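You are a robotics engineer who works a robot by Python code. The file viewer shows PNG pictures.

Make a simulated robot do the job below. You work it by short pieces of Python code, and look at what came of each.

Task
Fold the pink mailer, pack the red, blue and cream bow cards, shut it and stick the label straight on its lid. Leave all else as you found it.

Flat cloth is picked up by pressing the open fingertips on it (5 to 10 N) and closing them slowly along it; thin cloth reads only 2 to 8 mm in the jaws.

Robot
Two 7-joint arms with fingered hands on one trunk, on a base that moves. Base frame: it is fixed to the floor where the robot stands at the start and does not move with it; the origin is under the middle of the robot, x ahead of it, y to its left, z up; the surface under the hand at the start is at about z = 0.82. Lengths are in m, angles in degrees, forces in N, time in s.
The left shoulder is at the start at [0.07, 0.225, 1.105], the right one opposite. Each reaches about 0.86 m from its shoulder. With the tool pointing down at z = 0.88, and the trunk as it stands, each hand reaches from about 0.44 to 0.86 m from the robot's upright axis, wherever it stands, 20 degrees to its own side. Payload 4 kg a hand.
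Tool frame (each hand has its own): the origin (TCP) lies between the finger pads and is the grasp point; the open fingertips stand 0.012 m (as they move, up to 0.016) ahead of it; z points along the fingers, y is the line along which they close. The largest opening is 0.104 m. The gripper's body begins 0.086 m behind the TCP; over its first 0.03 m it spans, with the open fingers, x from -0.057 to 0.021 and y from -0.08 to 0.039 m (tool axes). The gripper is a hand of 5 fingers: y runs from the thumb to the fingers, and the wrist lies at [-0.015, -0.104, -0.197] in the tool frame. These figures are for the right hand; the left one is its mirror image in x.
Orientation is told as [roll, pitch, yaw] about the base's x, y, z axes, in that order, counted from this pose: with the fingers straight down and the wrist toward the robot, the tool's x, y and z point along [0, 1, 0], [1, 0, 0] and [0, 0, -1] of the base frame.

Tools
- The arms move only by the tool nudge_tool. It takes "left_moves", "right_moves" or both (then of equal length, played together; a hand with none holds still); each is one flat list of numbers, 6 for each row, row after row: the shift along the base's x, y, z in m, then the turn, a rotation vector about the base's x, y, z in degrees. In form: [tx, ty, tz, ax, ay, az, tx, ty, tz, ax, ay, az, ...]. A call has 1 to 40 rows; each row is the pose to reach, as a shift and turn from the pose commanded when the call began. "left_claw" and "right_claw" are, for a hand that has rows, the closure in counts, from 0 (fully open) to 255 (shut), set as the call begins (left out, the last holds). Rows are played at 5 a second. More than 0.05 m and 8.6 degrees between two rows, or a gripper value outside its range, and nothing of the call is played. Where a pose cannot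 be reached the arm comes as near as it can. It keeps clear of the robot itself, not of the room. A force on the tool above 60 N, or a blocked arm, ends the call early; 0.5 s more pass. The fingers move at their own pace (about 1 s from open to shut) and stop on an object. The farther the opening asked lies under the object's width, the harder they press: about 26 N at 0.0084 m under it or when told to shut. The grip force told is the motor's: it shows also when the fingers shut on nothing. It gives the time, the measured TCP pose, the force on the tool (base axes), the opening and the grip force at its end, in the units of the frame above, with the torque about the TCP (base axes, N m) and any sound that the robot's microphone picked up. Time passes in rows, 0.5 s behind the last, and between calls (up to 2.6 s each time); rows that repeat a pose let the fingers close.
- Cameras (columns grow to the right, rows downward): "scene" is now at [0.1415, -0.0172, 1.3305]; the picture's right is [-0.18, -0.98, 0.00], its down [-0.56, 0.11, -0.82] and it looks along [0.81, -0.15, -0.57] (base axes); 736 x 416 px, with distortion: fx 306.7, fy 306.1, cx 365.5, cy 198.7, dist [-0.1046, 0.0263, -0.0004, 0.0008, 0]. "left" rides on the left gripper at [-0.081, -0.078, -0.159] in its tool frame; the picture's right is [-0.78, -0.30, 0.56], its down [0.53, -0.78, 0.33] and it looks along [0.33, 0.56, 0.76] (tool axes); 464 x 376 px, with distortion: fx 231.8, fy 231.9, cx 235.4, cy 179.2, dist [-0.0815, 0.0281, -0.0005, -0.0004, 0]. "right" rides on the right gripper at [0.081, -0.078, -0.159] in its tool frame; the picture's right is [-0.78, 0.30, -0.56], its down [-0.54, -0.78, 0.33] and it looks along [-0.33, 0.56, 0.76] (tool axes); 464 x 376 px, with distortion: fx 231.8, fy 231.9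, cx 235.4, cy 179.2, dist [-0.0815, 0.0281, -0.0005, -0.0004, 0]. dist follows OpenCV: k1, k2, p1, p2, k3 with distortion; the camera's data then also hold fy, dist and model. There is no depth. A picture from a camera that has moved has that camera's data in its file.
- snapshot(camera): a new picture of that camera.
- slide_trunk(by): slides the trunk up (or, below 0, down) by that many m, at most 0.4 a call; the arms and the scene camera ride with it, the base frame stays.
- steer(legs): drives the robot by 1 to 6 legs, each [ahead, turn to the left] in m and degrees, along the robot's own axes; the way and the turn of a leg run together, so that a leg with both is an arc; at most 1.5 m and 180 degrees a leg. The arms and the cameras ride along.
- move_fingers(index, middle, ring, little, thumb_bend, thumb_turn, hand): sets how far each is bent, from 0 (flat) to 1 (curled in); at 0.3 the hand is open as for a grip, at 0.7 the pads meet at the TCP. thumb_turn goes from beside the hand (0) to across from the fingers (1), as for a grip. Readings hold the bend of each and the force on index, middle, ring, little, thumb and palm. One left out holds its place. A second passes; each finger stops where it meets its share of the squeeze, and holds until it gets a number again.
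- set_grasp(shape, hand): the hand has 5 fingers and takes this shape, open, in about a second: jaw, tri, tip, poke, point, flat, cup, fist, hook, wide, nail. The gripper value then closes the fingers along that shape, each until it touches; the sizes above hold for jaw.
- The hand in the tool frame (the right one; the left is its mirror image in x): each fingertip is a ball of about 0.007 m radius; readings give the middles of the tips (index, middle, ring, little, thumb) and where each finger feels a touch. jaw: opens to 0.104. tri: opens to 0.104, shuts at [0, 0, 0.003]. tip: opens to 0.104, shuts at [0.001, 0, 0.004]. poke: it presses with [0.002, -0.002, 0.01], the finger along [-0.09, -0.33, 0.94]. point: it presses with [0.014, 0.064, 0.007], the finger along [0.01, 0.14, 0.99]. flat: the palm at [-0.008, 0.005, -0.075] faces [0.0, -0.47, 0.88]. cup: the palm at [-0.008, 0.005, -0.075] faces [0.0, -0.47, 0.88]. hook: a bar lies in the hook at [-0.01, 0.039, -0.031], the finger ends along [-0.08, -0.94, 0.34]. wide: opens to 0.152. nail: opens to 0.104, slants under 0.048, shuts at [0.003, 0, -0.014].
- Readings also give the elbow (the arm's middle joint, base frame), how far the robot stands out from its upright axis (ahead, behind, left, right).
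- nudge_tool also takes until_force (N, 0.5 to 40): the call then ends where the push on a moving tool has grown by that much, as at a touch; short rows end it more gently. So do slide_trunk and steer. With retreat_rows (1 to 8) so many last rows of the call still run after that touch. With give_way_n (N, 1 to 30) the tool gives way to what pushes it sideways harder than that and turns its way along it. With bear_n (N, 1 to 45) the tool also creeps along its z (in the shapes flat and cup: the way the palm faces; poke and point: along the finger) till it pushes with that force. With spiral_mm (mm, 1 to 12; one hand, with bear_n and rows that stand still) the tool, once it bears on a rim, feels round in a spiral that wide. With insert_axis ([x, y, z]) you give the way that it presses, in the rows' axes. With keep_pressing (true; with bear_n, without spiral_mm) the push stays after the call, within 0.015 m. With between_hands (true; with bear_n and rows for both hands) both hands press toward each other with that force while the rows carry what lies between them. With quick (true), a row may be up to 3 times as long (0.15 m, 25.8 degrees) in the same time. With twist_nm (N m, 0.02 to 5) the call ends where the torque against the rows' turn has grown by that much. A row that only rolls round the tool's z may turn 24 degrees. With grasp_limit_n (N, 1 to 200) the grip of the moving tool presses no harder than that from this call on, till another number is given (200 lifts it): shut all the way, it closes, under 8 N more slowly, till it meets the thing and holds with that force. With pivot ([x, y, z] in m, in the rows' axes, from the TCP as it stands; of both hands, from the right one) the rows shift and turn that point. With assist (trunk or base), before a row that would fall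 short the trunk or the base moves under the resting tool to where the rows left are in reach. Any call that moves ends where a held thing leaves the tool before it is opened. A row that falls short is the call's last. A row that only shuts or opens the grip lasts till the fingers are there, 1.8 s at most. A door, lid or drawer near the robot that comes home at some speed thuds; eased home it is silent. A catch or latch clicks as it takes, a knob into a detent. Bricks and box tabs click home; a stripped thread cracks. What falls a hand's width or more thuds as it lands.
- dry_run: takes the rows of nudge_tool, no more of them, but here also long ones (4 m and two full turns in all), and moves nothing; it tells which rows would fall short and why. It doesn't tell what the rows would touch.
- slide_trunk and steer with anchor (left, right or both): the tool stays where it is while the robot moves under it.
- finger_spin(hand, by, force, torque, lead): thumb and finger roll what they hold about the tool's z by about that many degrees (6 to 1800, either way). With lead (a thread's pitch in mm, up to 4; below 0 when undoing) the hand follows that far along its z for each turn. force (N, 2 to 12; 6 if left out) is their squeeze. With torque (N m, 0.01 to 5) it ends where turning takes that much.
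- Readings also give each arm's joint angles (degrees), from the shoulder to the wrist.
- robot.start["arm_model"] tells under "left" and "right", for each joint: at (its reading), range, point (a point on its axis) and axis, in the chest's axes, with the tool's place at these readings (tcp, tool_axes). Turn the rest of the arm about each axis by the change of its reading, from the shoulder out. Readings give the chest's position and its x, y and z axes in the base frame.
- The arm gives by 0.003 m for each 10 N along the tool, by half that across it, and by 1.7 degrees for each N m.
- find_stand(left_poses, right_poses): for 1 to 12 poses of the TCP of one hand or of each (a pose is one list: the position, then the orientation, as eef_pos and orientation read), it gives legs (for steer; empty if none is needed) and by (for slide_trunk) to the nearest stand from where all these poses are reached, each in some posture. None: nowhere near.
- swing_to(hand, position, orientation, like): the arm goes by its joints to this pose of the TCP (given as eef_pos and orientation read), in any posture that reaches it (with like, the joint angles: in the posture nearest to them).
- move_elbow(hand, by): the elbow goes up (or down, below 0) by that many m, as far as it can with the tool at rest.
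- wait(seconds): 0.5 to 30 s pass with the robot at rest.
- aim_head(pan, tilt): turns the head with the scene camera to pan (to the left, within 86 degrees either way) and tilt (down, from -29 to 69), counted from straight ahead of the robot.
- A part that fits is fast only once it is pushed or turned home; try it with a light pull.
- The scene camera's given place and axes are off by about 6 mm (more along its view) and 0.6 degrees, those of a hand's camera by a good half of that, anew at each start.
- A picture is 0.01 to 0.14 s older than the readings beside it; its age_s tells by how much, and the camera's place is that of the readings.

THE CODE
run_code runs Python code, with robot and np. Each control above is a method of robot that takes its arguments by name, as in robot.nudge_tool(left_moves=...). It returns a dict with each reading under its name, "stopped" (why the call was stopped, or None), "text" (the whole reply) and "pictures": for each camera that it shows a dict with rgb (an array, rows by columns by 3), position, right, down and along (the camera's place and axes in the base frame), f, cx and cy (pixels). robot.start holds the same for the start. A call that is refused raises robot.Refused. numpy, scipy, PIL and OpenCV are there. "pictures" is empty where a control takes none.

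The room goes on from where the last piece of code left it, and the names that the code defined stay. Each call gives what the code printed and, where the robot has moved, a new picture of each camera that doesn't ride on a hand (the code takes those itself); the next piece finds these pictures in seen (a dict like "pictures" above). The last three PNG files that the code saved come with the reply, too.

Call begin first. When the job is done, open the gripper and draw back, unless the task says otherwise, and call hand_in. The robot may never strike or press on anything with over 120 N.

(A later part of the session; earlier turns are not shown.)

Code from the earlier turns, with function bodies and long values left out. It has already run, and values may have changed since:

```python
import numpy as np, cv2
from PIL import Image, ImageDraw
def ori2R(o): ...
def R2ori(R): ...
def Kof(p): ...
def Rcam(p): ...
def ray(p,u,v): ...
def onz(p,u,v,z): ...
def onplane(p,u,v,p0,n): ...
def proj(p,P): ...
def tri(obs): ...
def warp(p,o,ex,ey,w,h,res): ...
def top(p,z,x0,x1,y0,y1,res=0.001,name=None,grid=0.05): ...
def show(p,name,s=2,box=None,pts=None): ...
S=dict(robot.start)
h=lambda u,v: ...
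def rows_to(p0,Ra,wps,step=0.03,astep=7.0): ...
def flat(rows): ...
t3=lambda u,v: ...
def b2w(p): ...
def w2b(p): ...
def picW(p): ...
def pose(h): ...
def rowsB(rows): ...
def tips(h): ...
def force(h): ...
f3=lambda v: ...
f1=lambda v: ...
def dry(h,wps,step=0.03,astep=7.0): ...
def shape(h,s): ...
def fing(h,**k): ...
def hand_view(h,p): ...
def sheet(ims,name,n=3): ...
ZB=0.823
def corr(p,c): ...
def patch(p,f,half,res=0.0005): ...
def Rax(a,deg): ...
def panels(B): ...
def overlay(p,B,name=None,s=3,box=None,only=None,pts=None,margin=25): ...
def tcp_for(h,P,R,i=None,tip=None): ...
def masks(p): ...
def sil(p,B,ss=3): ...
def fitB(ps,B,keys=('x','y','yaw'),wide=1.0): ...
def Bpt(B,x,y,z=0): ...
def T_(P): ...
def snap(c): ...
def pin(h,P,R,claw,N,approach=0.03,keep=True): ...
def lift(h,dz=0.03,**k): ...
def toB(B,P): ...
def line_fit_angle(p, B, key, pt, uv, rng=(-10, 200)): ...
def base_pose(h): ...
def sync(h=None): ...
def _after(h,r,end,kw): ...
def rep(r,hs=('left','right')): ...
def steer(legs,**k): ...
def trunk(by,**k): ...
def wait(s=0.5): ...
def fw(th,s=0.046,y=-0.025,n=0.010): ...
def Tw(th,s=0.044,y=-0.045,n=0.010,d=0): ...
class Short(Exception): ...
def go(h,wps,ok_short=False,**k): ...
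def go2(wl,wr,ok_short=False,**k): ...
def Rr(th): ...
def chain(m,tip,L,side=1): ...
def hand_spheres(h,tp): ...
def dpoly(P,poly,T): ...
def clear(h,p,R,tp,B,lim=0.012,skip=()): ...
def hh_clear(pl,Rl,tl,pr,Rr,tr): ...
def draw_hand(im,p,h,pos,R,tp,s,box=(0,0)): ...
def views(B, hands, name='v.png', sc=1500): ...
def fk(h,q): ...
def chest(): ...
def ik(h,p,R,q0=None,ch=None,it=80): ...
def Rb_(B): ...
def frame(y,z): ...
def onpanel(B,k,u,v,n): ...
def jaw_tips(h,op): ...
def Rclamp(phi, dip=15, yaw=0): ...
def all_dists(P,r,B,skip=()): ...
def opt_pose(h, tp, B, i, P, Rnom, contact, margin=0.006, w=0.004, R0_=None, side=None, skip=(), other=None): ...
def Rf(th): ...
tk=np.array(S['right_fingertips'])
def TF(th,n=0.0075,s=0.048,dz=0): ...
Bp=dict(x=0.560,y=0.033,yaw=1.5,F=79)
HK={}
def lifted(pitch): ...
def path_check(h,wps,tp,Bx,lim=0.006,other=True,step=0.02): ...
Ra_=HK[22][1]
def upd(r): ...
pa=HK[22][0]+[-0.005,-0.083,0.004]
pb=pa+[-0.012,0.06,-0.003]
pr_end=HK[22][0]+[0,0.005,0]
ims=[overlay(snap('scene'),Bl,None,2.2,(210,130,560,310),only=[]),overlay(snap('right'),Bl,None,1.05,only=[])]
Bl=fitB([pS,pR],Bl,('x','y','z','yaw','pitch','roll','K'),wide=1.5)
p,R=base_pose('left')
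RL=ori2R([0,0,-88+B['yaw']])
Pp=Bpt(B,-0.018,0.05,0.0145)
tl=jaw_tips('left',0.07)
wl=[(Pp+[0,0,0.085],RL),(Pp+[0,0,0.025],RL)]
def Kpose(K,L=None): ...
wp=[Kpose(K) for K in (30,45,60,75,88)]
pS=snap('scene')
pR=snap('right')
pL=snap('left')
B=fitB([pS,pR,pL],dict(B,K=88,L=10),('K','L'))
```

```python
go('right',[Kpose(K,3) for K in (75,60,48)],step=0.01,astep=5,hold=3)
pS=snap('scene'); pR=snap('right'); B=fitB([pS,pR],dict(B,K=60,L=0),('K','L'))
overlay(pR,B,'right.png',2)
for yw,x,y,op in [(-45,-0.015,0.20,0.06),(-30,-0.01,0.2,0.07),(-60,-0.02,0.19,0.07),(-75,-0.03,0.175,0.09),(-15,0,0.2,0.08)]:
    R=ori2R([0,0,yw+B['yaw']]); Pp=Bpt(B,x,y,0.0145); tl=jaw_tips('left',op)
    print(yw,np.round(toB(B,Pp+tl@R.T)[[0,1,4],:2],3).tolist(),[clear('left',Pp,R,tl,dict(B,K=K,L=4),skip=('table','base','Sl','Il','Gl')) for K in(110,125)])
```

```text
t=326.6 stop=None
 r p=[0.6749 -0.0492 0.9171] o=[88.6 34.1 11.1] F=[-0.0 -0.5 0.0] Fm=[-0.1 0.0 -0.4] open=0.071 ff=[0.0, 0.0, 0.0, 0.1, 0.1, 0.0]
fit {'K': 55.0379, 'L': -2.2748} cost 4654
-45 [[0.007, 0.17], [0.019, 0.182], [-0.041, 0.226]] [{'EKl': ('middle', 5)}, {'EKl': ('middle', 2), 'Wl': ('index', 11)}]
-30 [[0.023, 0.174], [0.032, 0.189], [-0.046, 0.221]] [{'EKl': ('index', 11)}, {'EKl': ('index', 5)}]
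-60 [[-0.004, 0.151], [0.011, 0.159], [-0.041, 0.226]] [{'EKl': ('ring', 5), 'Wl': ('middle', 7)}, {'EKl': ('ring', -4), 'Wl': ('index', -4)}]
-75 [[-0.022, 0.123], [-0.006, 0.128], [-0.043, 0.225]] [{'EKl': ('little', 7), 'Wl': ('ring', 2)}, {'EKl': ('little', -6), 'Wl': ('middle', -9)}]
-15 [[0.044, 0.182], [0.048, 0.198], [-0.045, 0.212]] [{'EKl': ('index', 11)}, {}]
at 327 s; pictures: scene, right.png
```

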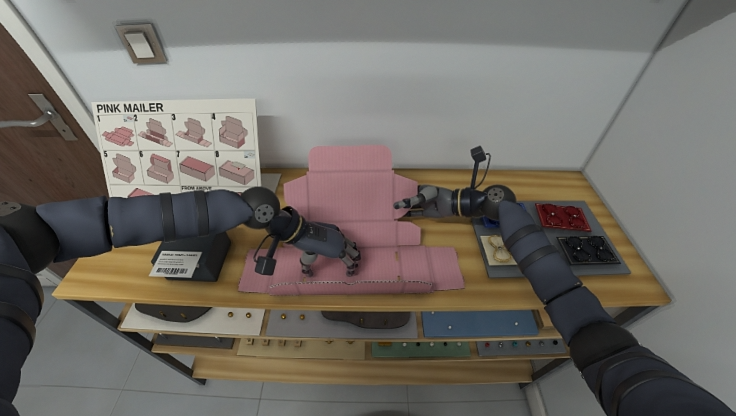

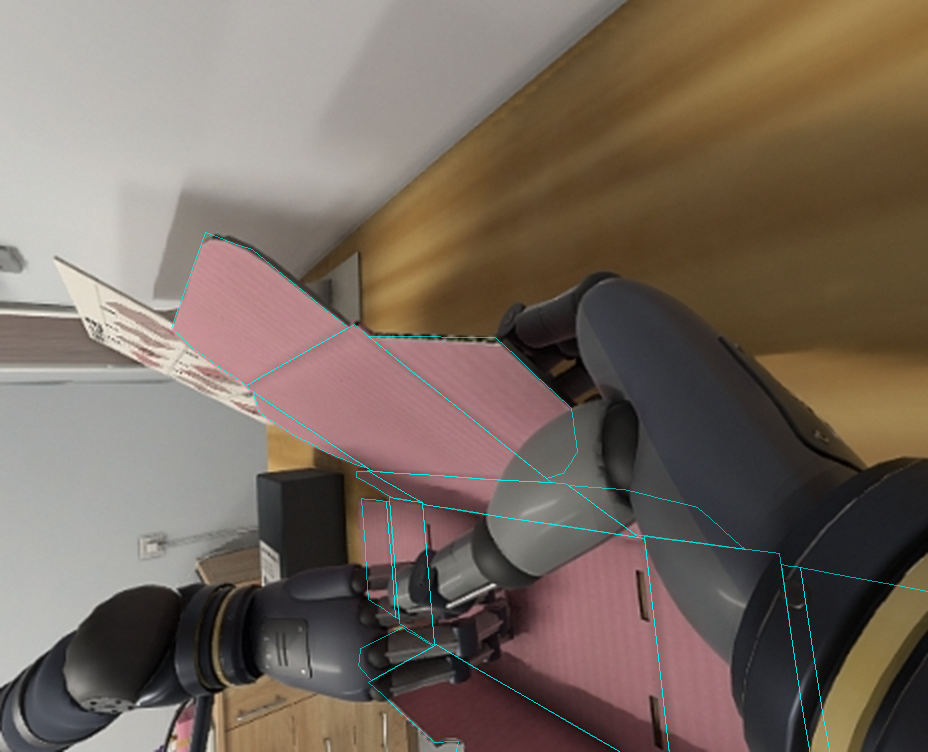

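```python
lift('left',0.015); sync('left')
R=ori2R([0,0,-20+B['yaw']]); Pp=Bpt(B,-0.004,0.2,0.0145); tl=jaw_tips('left',0.075)
p,R0_=pose('left')
wl=[(p+[0,0,0.07],R0_),(Pp+[0,0,0.085],R),(Pp+[0,0,0.03],R)]
print(path_check('left',wl,tl,B),dry('left',wl))
go('left',wl,claw=70,quiet=True)
pin('left',Pp,R,70,25,approach=0.02)
pS=snap('scene'); pR=snap('right'); B=fitB([pS,pR],B,('x','y','yaw','K'))
go('right',[Kpose(K,2) for K in (60,75,90,105)],step=0.008,astep=4,hold=2)
pS=snap('scene'); pR=snap('right'); B=fitB([pS,pR],dict(B,K=105,L=3),('x','y','yaw','K','L'))
overlay(pS,B,'a.png',4,(230,110,560,310)); overlay(pR,B,'right.png',2)
```

```text
{} every row is in reach
t=334.4 stop=None
 l p=[0.5444 0.2363 0.8348] o=[0.4 -0.7 -17.9] F=[-1.3 4.9 24.8] Fm=[-0.1 2.0 20.8] open=0.0735 ff=[0.0, 11.5, 0.0, 0.0, 13.7, 0.0]
   touch [None, [0.0078, 0.043, 0.0111], None, None, [-0.0034, -0.0509, 0.011]]
fit {'x': 0.5532, 'y': 0.0374, 'yaw': 1.9194, 'K': 54.706} cost 6370
t=338.5 stop=None
 r p=[0.5707 -0.0563 0.9313] o=[74.3 -10.1 14.1] F=[1.1 -0.7 0.0] Fm=[1.9 -0.5 0.1] open=0.0692 ff=[0.1, 1.3, 0.0, 0.0, 0.1, 0.0]
   touch [None, [-0.0103, 0.0194, 0.0065], None, None, None]
fit {'x': 0.5507, 'y': 0.0369, 'yaw': 1.5004, 'K': 103.6409, 'L': 2.4131} cost 6989
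at 338 s; pictures: scene, a.png, right.png
```

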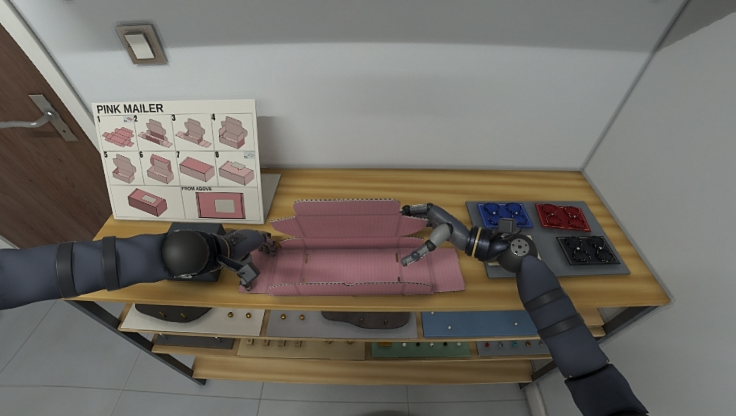

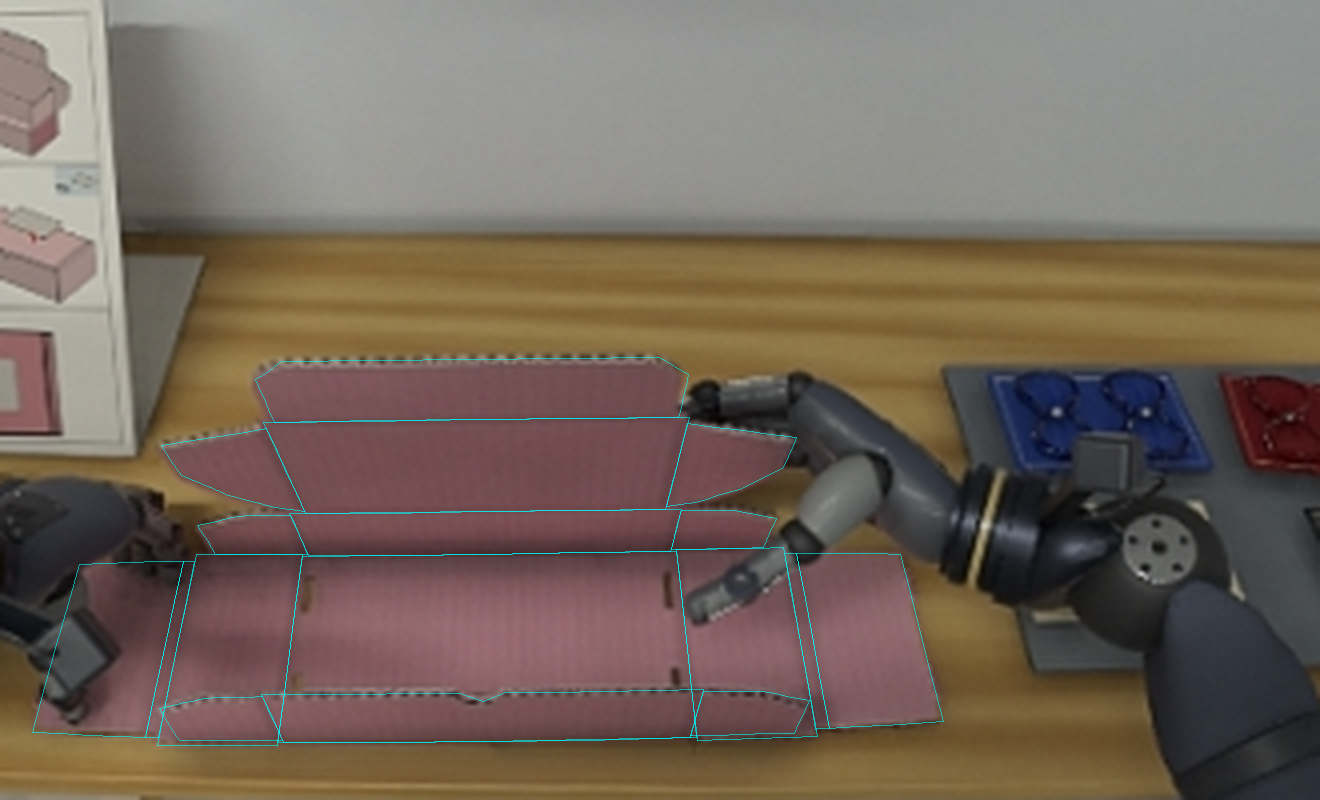

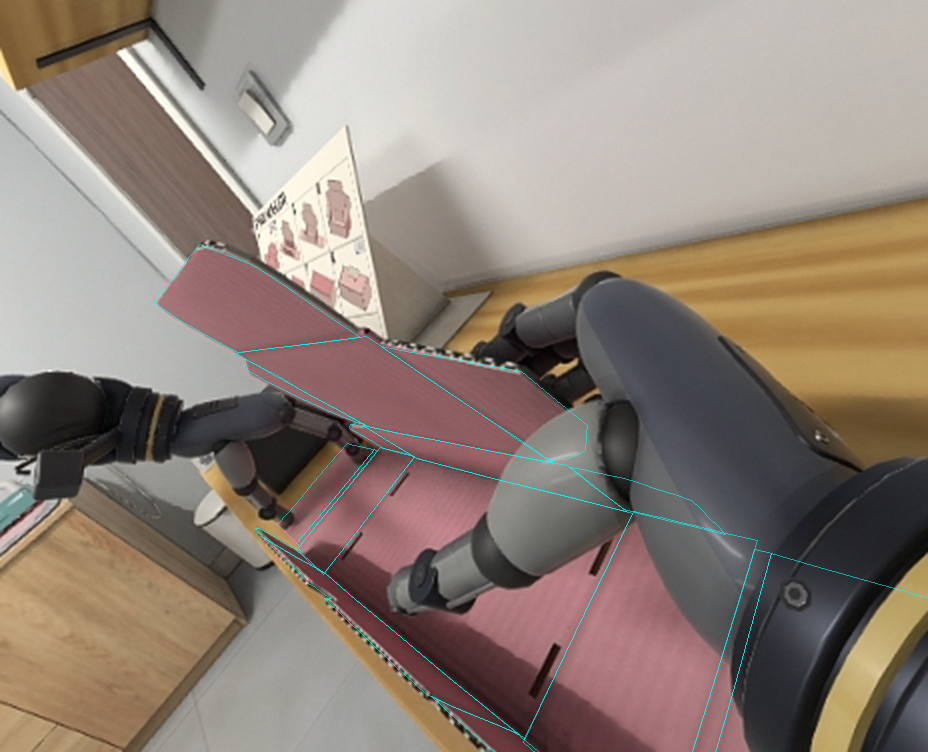

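```python
wp=[Kpose(K,2) for K in (115,126)]
print([clear('right',*w,tk,dict(B,K=K,L=2)) for w,K in zip(wp,(115,126))])
go('right',wp,step=0.008,astep=4,hold=3)
pS=snap('scene'); pR=snap('right'); b=fitB([pS,pR],dict(B,K=124,L=3),('x','y','yaw','K','L'))
overlay(pR,b,'b.png',2)
go('right',[Kpose(K,2) for K in (110,95,80)],step=0.008,astep=4,hold=3)
pS=snap('scene'); pR=snap('right'); B=fitB([pS,pR],dict(b,K=90,L=0),('x','y','yaw','K','L'))
overlay(pS,B,'a.png',4,(230,110,560,310)); overlay(pR,B,'right.png',2)
```

```text
[{'F': ('thumb_tip', 11), 'K': ('little_tip', 8), 'L': ('ring_tip', -1), 'EKr': ('little_tip', 9), 'Wr': ('ring_tip', -1)}, {'F': ('thumb_tip', 6), 'K': ('little_tip', 10), 'L': ('ring_tip', -2), 'EFr': ('thumb_tip', 6), 'EKr': ('little_tip', 10), 'Wr': ('ring_tip', -2)}]
t=340.8 stop=None
 r p=[0.5320 -0.0590 0.9129] o=[62.3 -18.1 20.7] F=[1.4 -0.8 0.3] Fm=[1.7 -0.2 1.1] open=0.0709 ff=[0.1, 1.5, 0.1, 0.0, 0.0, 0.1]
   touch [None, [-0.0086, 0.0181, 0.0064], None, None, None]
fit {'x': 0.546, 'y': 0.0557, 'yaw': -0.0401, 'K': 118.2241, 'L': 6.4547} cost 6444
t=344.8 stop=None
 r p=[0.6150 -0.0529 0.9385] o=[81.1 11.6 10.6] F=[-0.2 -0.5 0.2] Fm=[0.0 0.1 -0.1] open=0.0716 ff=[0.1, 0.1, 0.0, 0.0, 0.0, 0.0]
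fit {'x': 0.5449, 'y': 0.0374, 'yaw': -0.0481, 'K': 83.5311, 'L': -2.0818} cost 6495
at 345 s; pictures: scene, b.png, a.png, right.png
```

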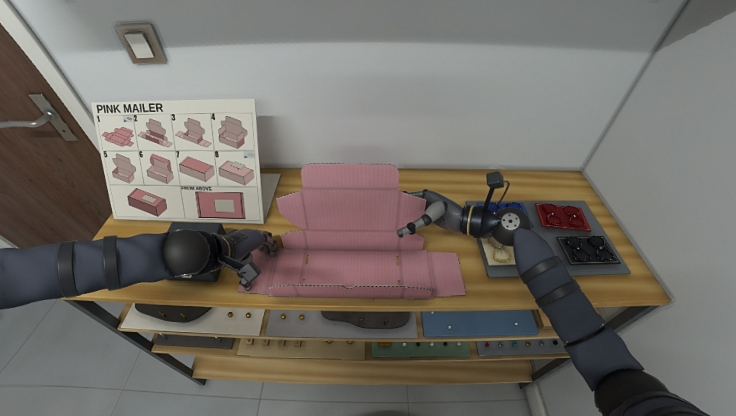

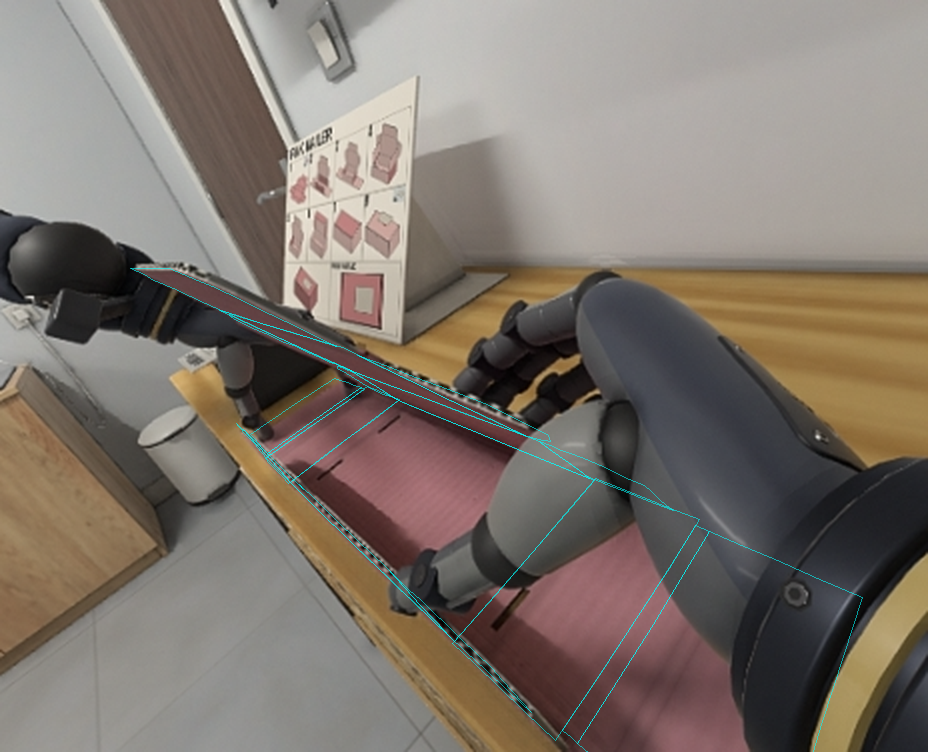

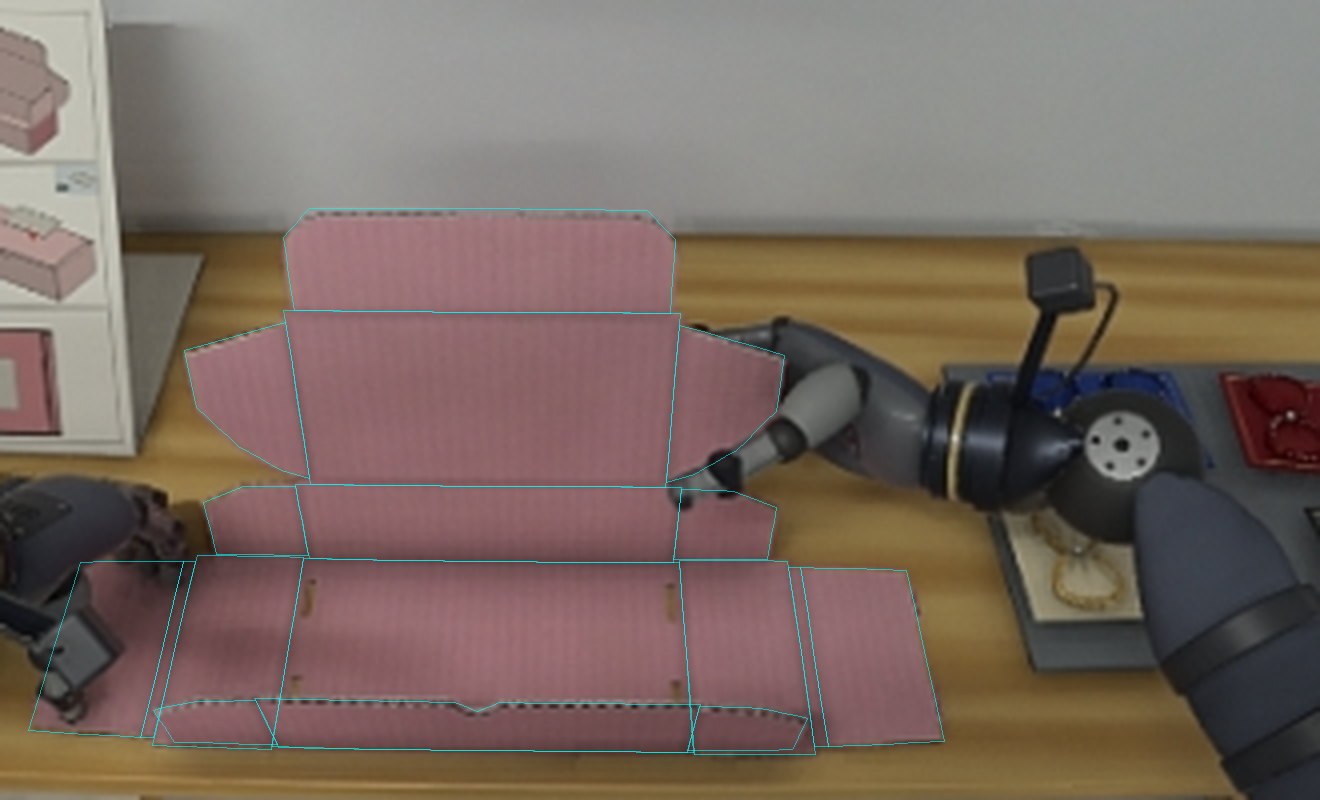

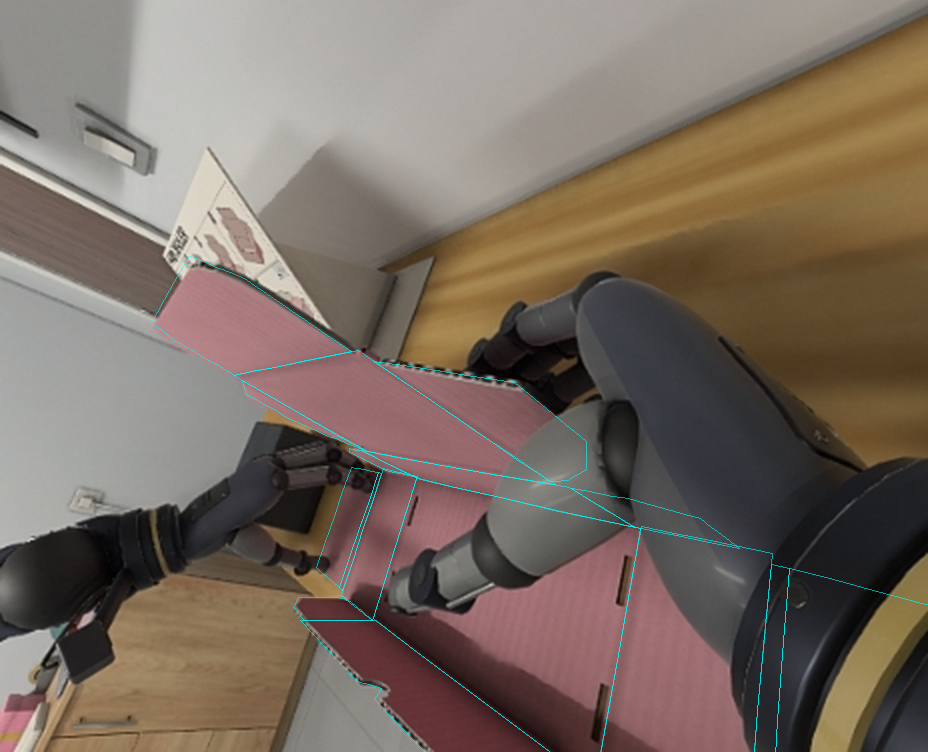

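```python
wp=[Kpose(K,2) for K in (95,110,120,130)]
print(clear('right',*wp[-1],tk,dict(B,K=130,L=2)))
go('right',wp,step=0.01,astep=5,hold=3)
go('right',[Kpose(K,2) for K in (115,95,80)],step=0.01,astep=5,hold=3)
pS=snap('scene'); pR=snap('right'); B=fitB([pS,pR],dict(B,K=88,L=0),('x','y','yaw','K','L','F'))
overlay(pS,B,'a.png',4,(230,110,560,310)); overlay(pR,B,'right.png',2)
```

```text
{'F': ('thumb_tip', 6), 'K': ('little_tip', 11), 'L': ('ring_tip', -3), 'EFr': ('thumb_tip', 5), 'EKr': ('little_tip', 11), 'Wr': ('ring_tip', -3)}
t=348.0 stop=None
 r p=[0.5160 -0.0557 0.9070] o=[60.1 -20.9 17.9] F=[1.1 1.8 0.5] Fm=[1.5 0.7 0.8] open=0.0716 ff=[0.0, 0.0, 1.8, 0.2, 0.0, 0.0]
   touch [None, None, [-0.0286, 0.0218, 0.0008], None, None]
t=350.8 stop=None
 r p=[0.6070 -0.0546 0.9401] o=[80.7 11.7 8.9] F=[1.2 0.2 0.4] Fm=[0.0 0.2 -0.2] open=0.0716 ff=[0.1, 0.1, 0.0, 0.0, 0.0, 0.1]
fit {'x': 0.5444, 'y': 0.0379, 'yaw': 0.0004, 'K': 91.603, 'L': 1.8708, 'F': 83.342} cost 7091
at 351 s; pictures: scene, a.png, right.png
```

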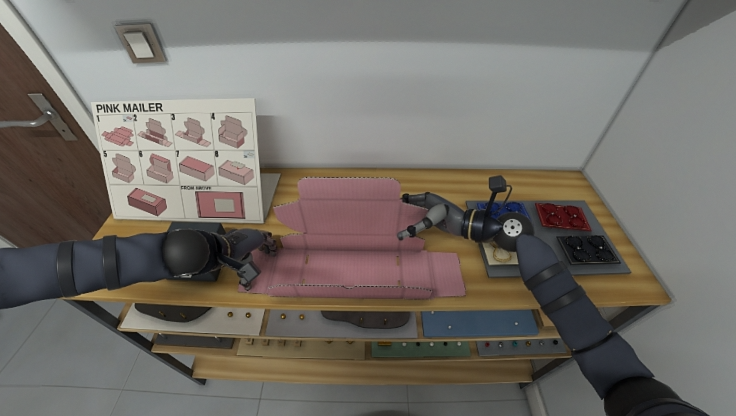

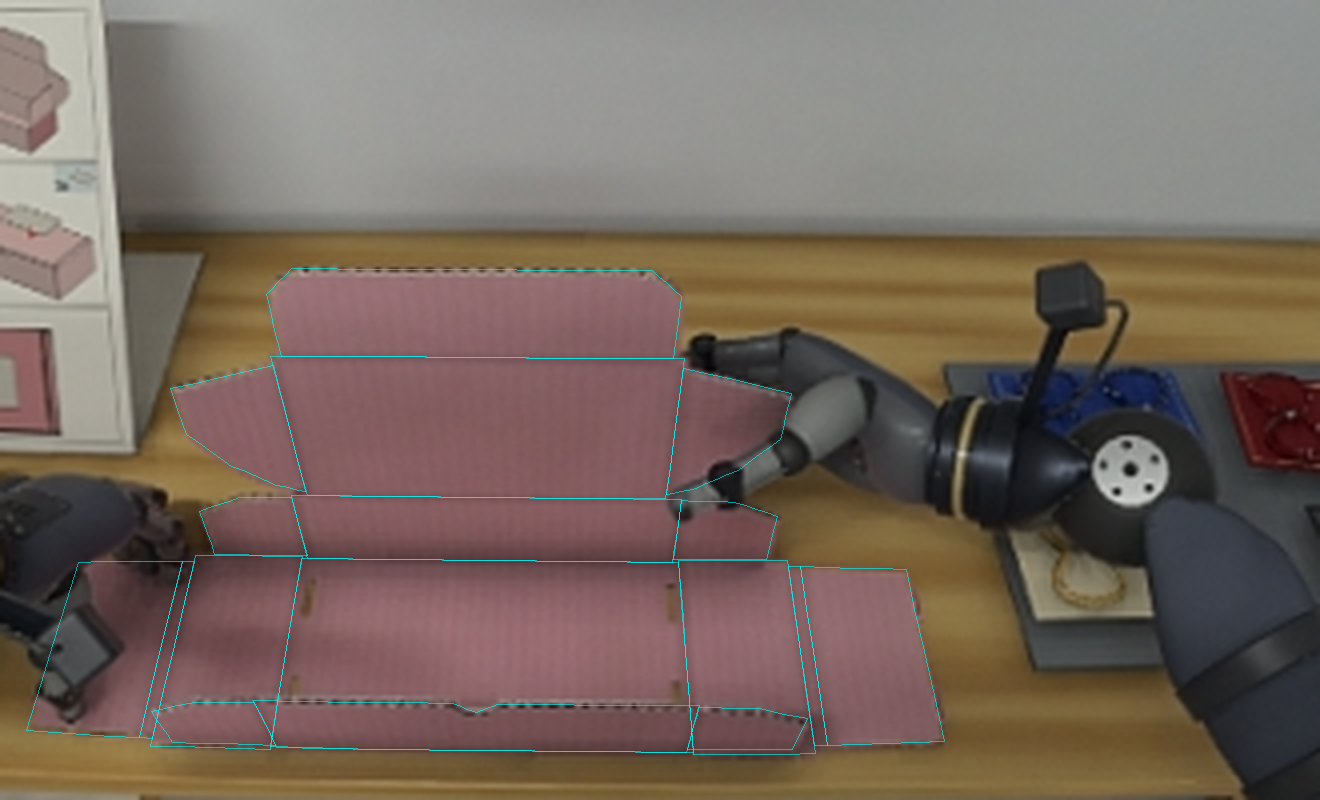

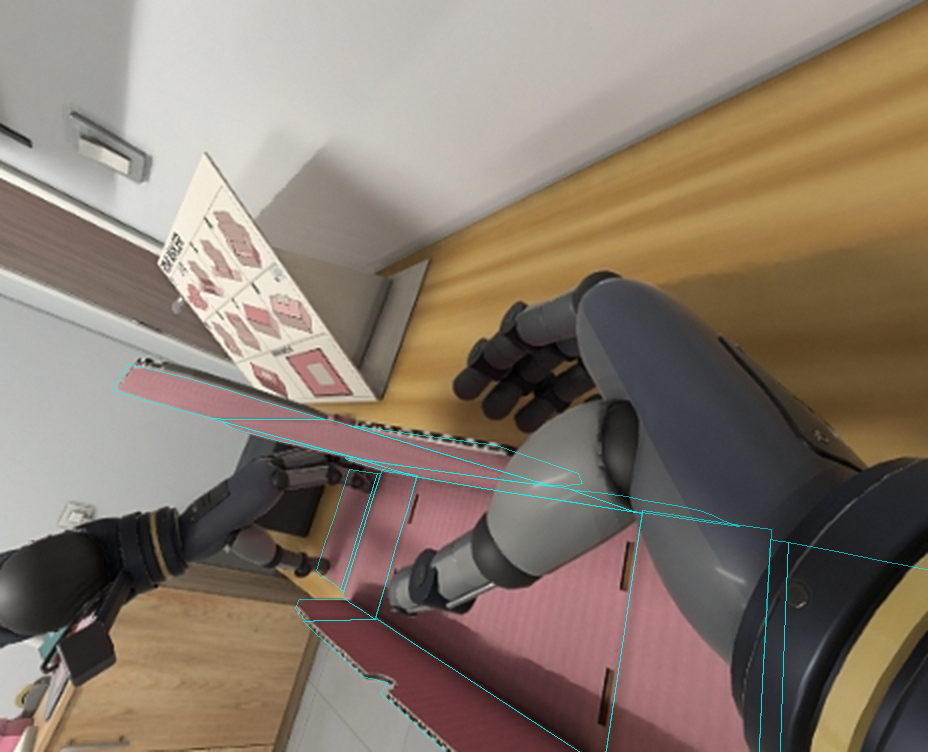

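```python
p,R=base_pose('right')
go('right',[(p+[0,-0.09,0.03],R),([0.52,-0.22,0.97],ori2R([40,0,15]))],quiet=True)
shape('right','point'); wait(1); tpt=np.array(S['right_fingertips']); print(tpt)
def earpose(h,ear,E,tp,Rnom,s=0.038,u=0.028,n=0.0105,R0_=None,Bx=None):
    b=dict(B if Bx is None else Bx); b[ear]=E; sg=1 if ear[-1]=='l' else -1
    P=onpanel(b,ear,(-u if ear[1]=='F' else u),sg*s,-n)
    p,R,dev=opt_pose(h,tp,b,0,P,Rnom,(ear,),R0_=R0_); return p,R,dev,clear(h,p,R,tp,b,0.008)
EP={}
for E in (0,25,50,75,100,125):
    Rn=ori2R([50,0,np.interp(E,[0,125],[25,5])])
    x=earpose('right','EKr',E,tpt,Rn); EP['EKr',E]=x[:2]; print(E,f1(R2ori(x[1])),round(x[2]),x[3],round(ik('right',*x[:2])[1],4))
for E in (0,25,50,75,100,125):
    Rn=ori2R([0,-25,np.interp(E,[0,125],[60,80])])
    x=earpose('right','EFr',E,tpt,Rn,Bx=dict(B,EKr=90)); EP['EFr',E]=x[:2]; print(E,f1(R2ori(x[1])),round(x[2]),x[3],round(ik('right',*x[:2])[1],4))
sheet(views(dict(B,EKr=0),[('right',*EP['EKr',0],tpt)],None)+views(dict(B,EKr=125),[('right',*EP['EKr',125],tpt)],None),'v.png',3)
```

```text
[[ 0.0137  0.0634  0.    ]
 [-0.0094 -0.0068 -0.0582]
 [-0.0247 -0.0095 -0.062 ]
 [-0.037  -0.0103 -0.0668]
 [ 0.0181  0.0312 -0.0267]]
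0 [52.5 3.4 30.5] 7 {'EKr': ('index_tip', 0)} 0.0
25 [50.0 0.0 21.0] 0 {'EKr': ('index_tip', 0)} 0.0
50 [50.0 0.0 17.0] 0 {'EKr': ('index_tip', 0)} 0.0
75 [50.0 0.0 13.0] 0 {'EKr': ('index_tip', 0)} 0.0
100 [50.0 0.0 9.0] 0 {'EKr': ('index_tip', 0)} 0.0
125 [50.0 0.0 5.0] 0 {'EKr': ('index_tip', 0)} 0.0
0 [-4.2 -27.6 58.8] 5 {'EFr': ('index_tip', 0)} 0.0
25 [0.0 -25.0 64.0] 0 {'EFr': ('index_tip', 0)} 0.0
50 [0.0 -25.0 68.0] 0 {'EFr': ('index_tip', 0)} 0.0
75 [0.0 -25.0 72.0] 0 {'EFr': ('index_tip', 0)} 0.0
100 [0.0 -25.0 76.0] 0 {'EFr': ('index_tip', 0)} 0.0
125 [0.0 -25.0 80.0] 0 {'EFr': ('index_tip', 0)} 0.0
at 356 s; pictures: scene, v.png
```

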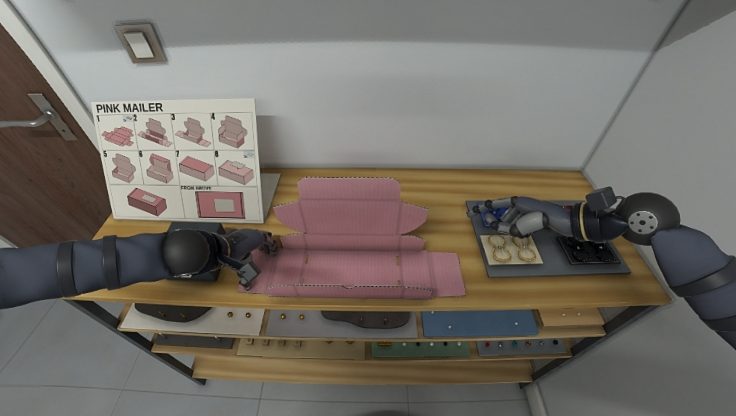

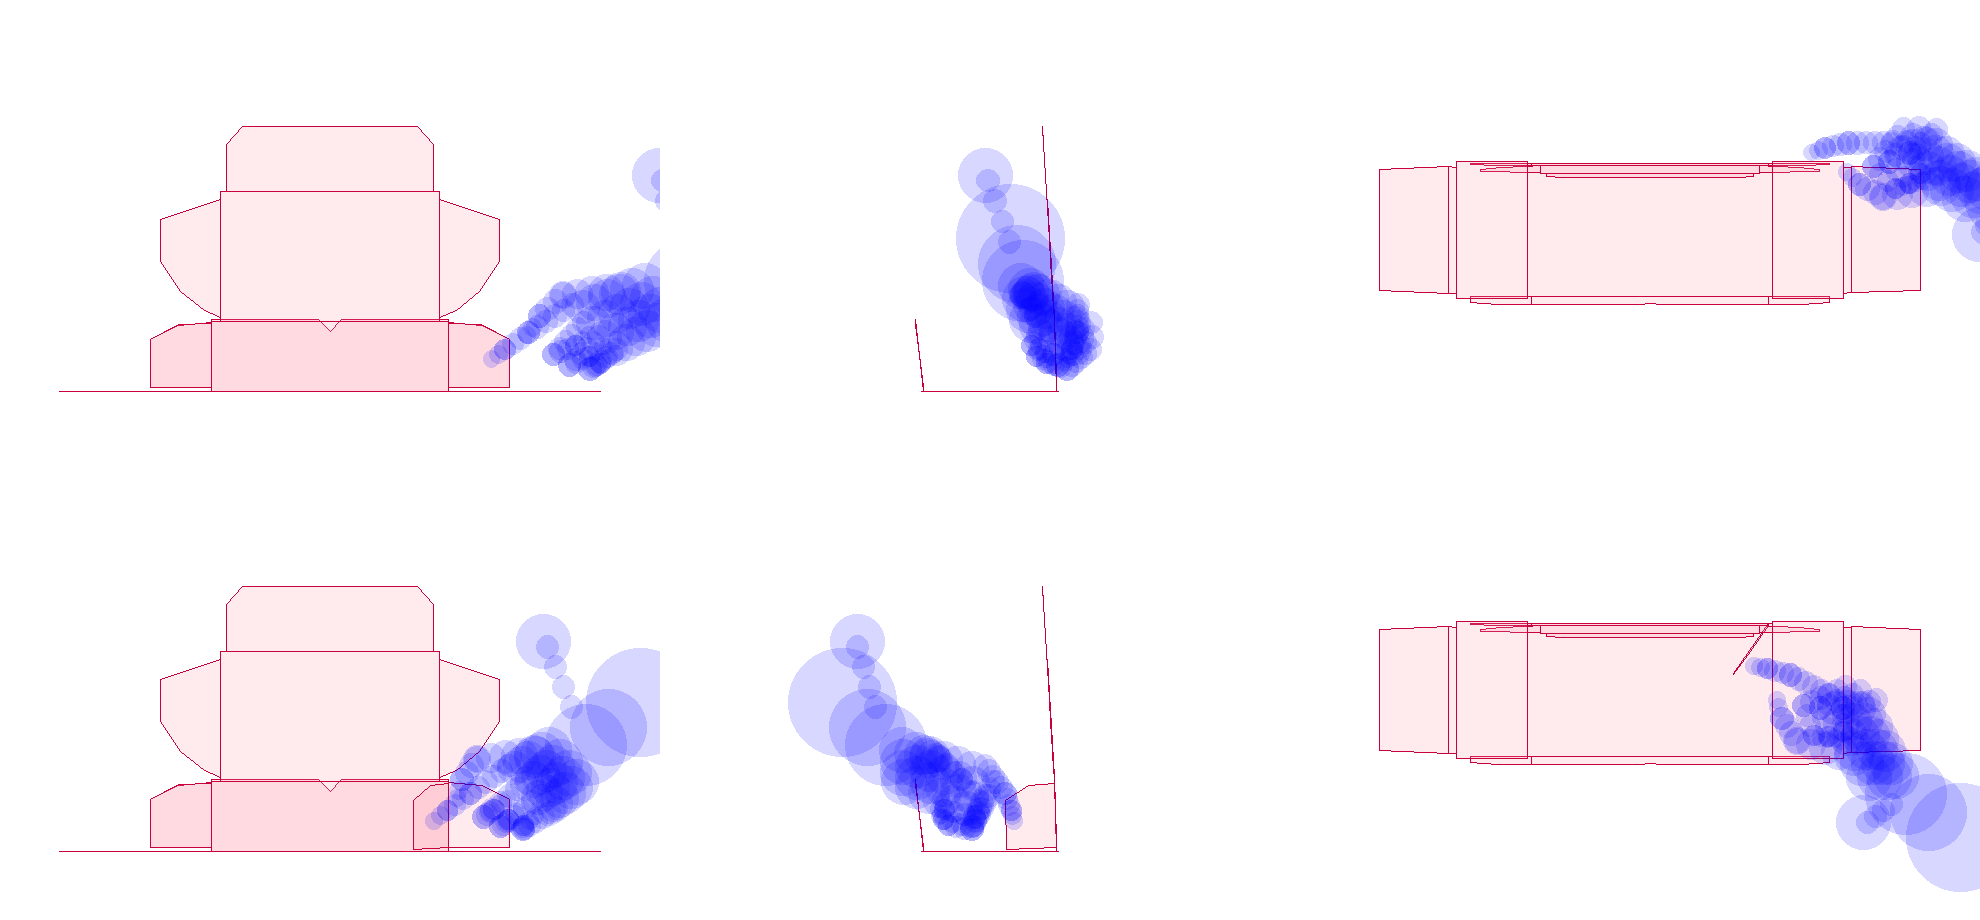

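```python
def mir(o,h): return ori2R(o) if h=='right' else ori2R([-o[0],o[1],-o[2]])
def ear_R(h,ear,E):
    o=[50,0,np.interp(E,[0,125],[30,8])] if ear[1]=='K' else [-2,-26,np.interp(E,[0,125],[60,80])]
    return Rb_(B)@mir(o,h)
def ear_wp(h,ear,E,s=0.038,u=0.028,n=0.0105):
    tp=np.array(S[h+'_fingertips']); b=dict(B); b[ear]=E; sg=1 if ear[-1]=='l' else -1
    P=onpanel(b,ear,(-u if ear[1]=='F' else u),sg*s,-n); R=ear_R(h,ear,E); return P-R@tp[0],R
def look(h,Bx=None,name='a.png',box=(230,110,560,330),extra=None):
    Bx=B if Bx is None else Bx; pS=snap('scene'); ps=[snap(x) for x in h]
    ims=[overlay(p,Bx,None,1.7) for p in ps]; im=overlay(pS,Bx,None,3.2,box)
    W=max(im.width,sum(m.width for m in ims)); o=Image.new('RGB',(W,im.height+ims[0].height)); o.paste(im,(0,0))
    for i,m in enumerate(ims): o.paste(m,(i*ims[0].width,im.height))
    o.save(name); return [pS]+ps
def fold_ear(h,ear,Emax=128,E0=0,check=True):
    tp=np.array(S[h+'_fingertips']); sg=1 if ear[-1]=='l' else -1; out=Rb_(B)@np.array([0,sg,0.])
    arc=[ear_wp(h,ear,E) for E in list(range(E0,Emax,20))+[Emax]]
    p0,R0_=ear_wp(h,ear,E0,n=0.022)
    app=[(p0+out*0.045+[0,0,0.06],R0_),(p0,R0_)]
    print('approach',path_check(h,app,tp,B))
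    rel=[ear_wp(h,ear,E) for E in (110,90,75)]; rel.append((rel[-1][0]+out*0.035+[0,0,0.02],rel[-1][1]))
    go(h,app,step=0.025,quiet=True)
    go(h,arc,step=0.007,astep=5,hold=3); b=dict(B); b[ear]=Emax; im=overlay(snap(h),b,'b.png',2)
    go(h,rel,step=0.01,astep=5,hold=1); B[ear]=Emax-35
B['K']=92; B['L']=1.5
fold_ear('right','EKr')
ps=look(['right','left'])
```

```text
approach {}
t=364.0 stop=None
 r p=[0.5049 -0.0687 0.8401] o=[50.2 -0.2 8.0] F=[-1.1 -0.9 -0.4] Fm=[-0.5 -0.9 -0.1] open=0.0 ff=[1.1, 0.1, 0.0, 0.0, 0.1, 0.0]
   touch [[0.0191, 0.0679, 0.0047], None, None, None, None]
t=366.6 stop=None
 r p=[0.5114 -0.1471 0.8599] o=[50.1 -0.1 16.7] F=[0.1 -0.8 -0.3] open=0.0959 ff=[0.0, 0.1, 0.0, 0.0, 0.0, 0.0]
at 367 s; pictures: scene, b.png, a.png
```

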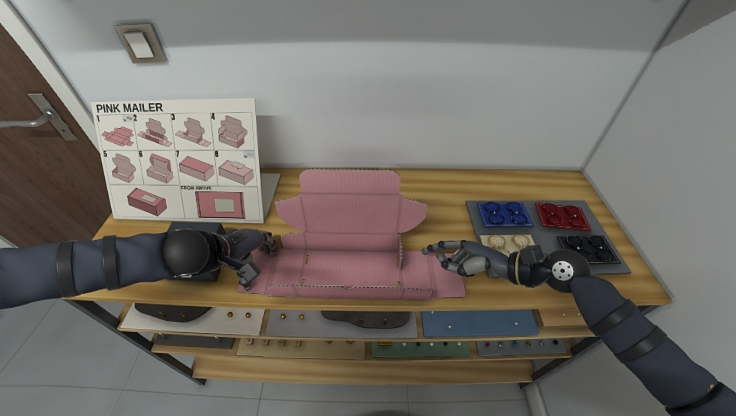

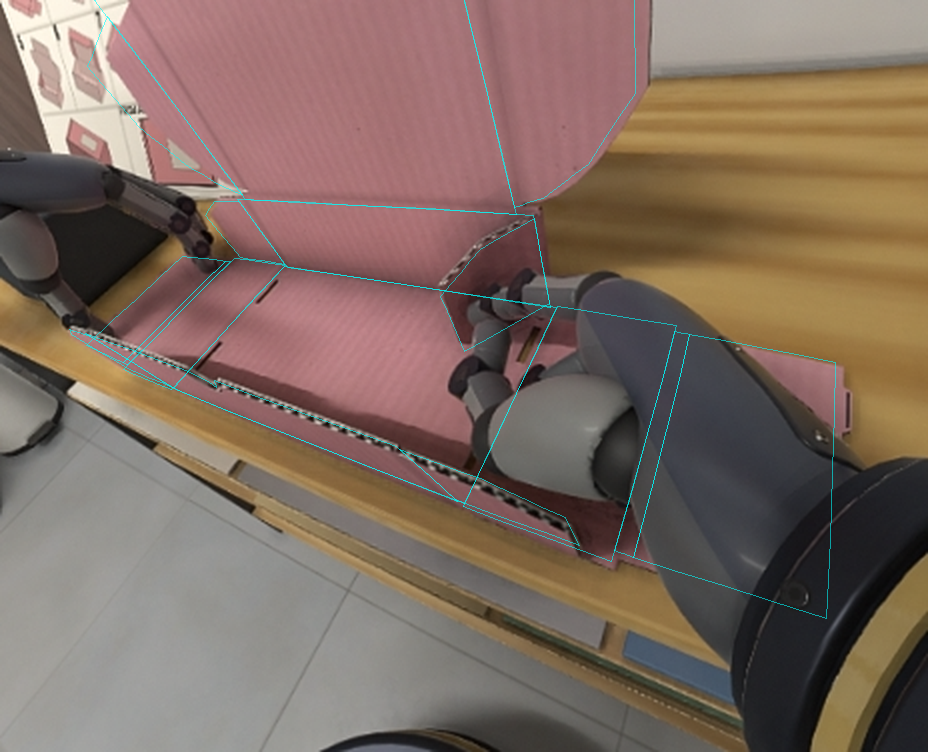

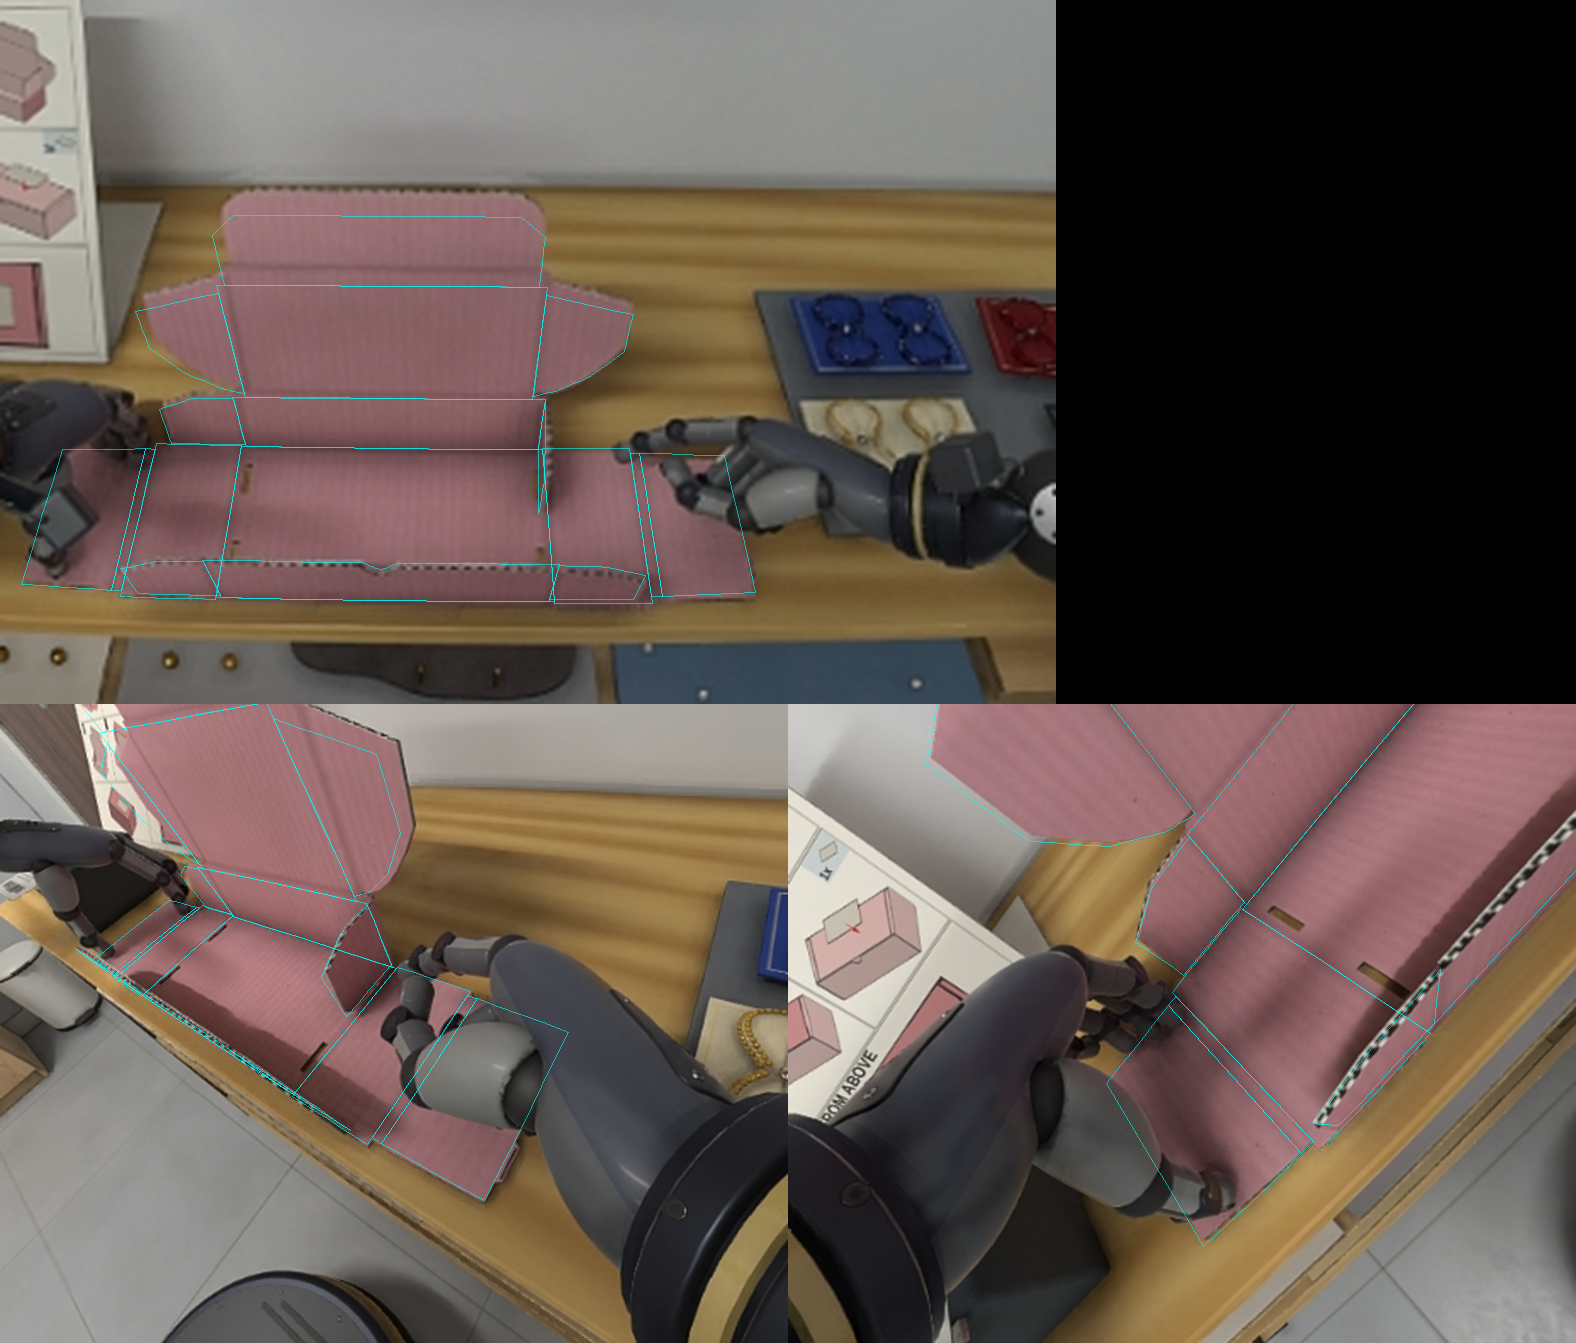

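```python
B['EKr']=90; B=fitB(ps,dict(B,K=89,L=0),('x','y','yaw','K','L'))
p,R=base_pose('right'); go('right',[(p+[-0.01,-0.02,0.04],R)],quiet=True)
fold_ear('right','EFr',131)
ps=look(['right','left'])
```

```text
fit {'x': 0.5437, 'y': 0.0356, 'yaw': -0.1584, 'K': 88.154, 'L': 0.0257} cost 10967
approach {}
t=377.0 stop=None
 r p=[0.5185 -0.1077 0.8283] o=[-2.0 -26.4 79.7] F=[-0.6 -0.6 1.2] Fm=[0.5 -1.0 0.3] open=0.0 ff=[1.1, 0.1, 0.1, 0.0, 0.0, 0.0]
   touch [[0.0186, 0.0692, 0.0055], None, None, None, None]
t=379.6 stop=None
 r p=[0.5100 -0.1797 0.8485] o=[-2.1 -26.4 72.2] F=[-0.1 -0.2 -0.3] open=0.0 ff=[0.0, 0.0, 0.0, 0.1, 0.0, 0.0]
at 380 s; pictures: scene, b.png, a.png
```

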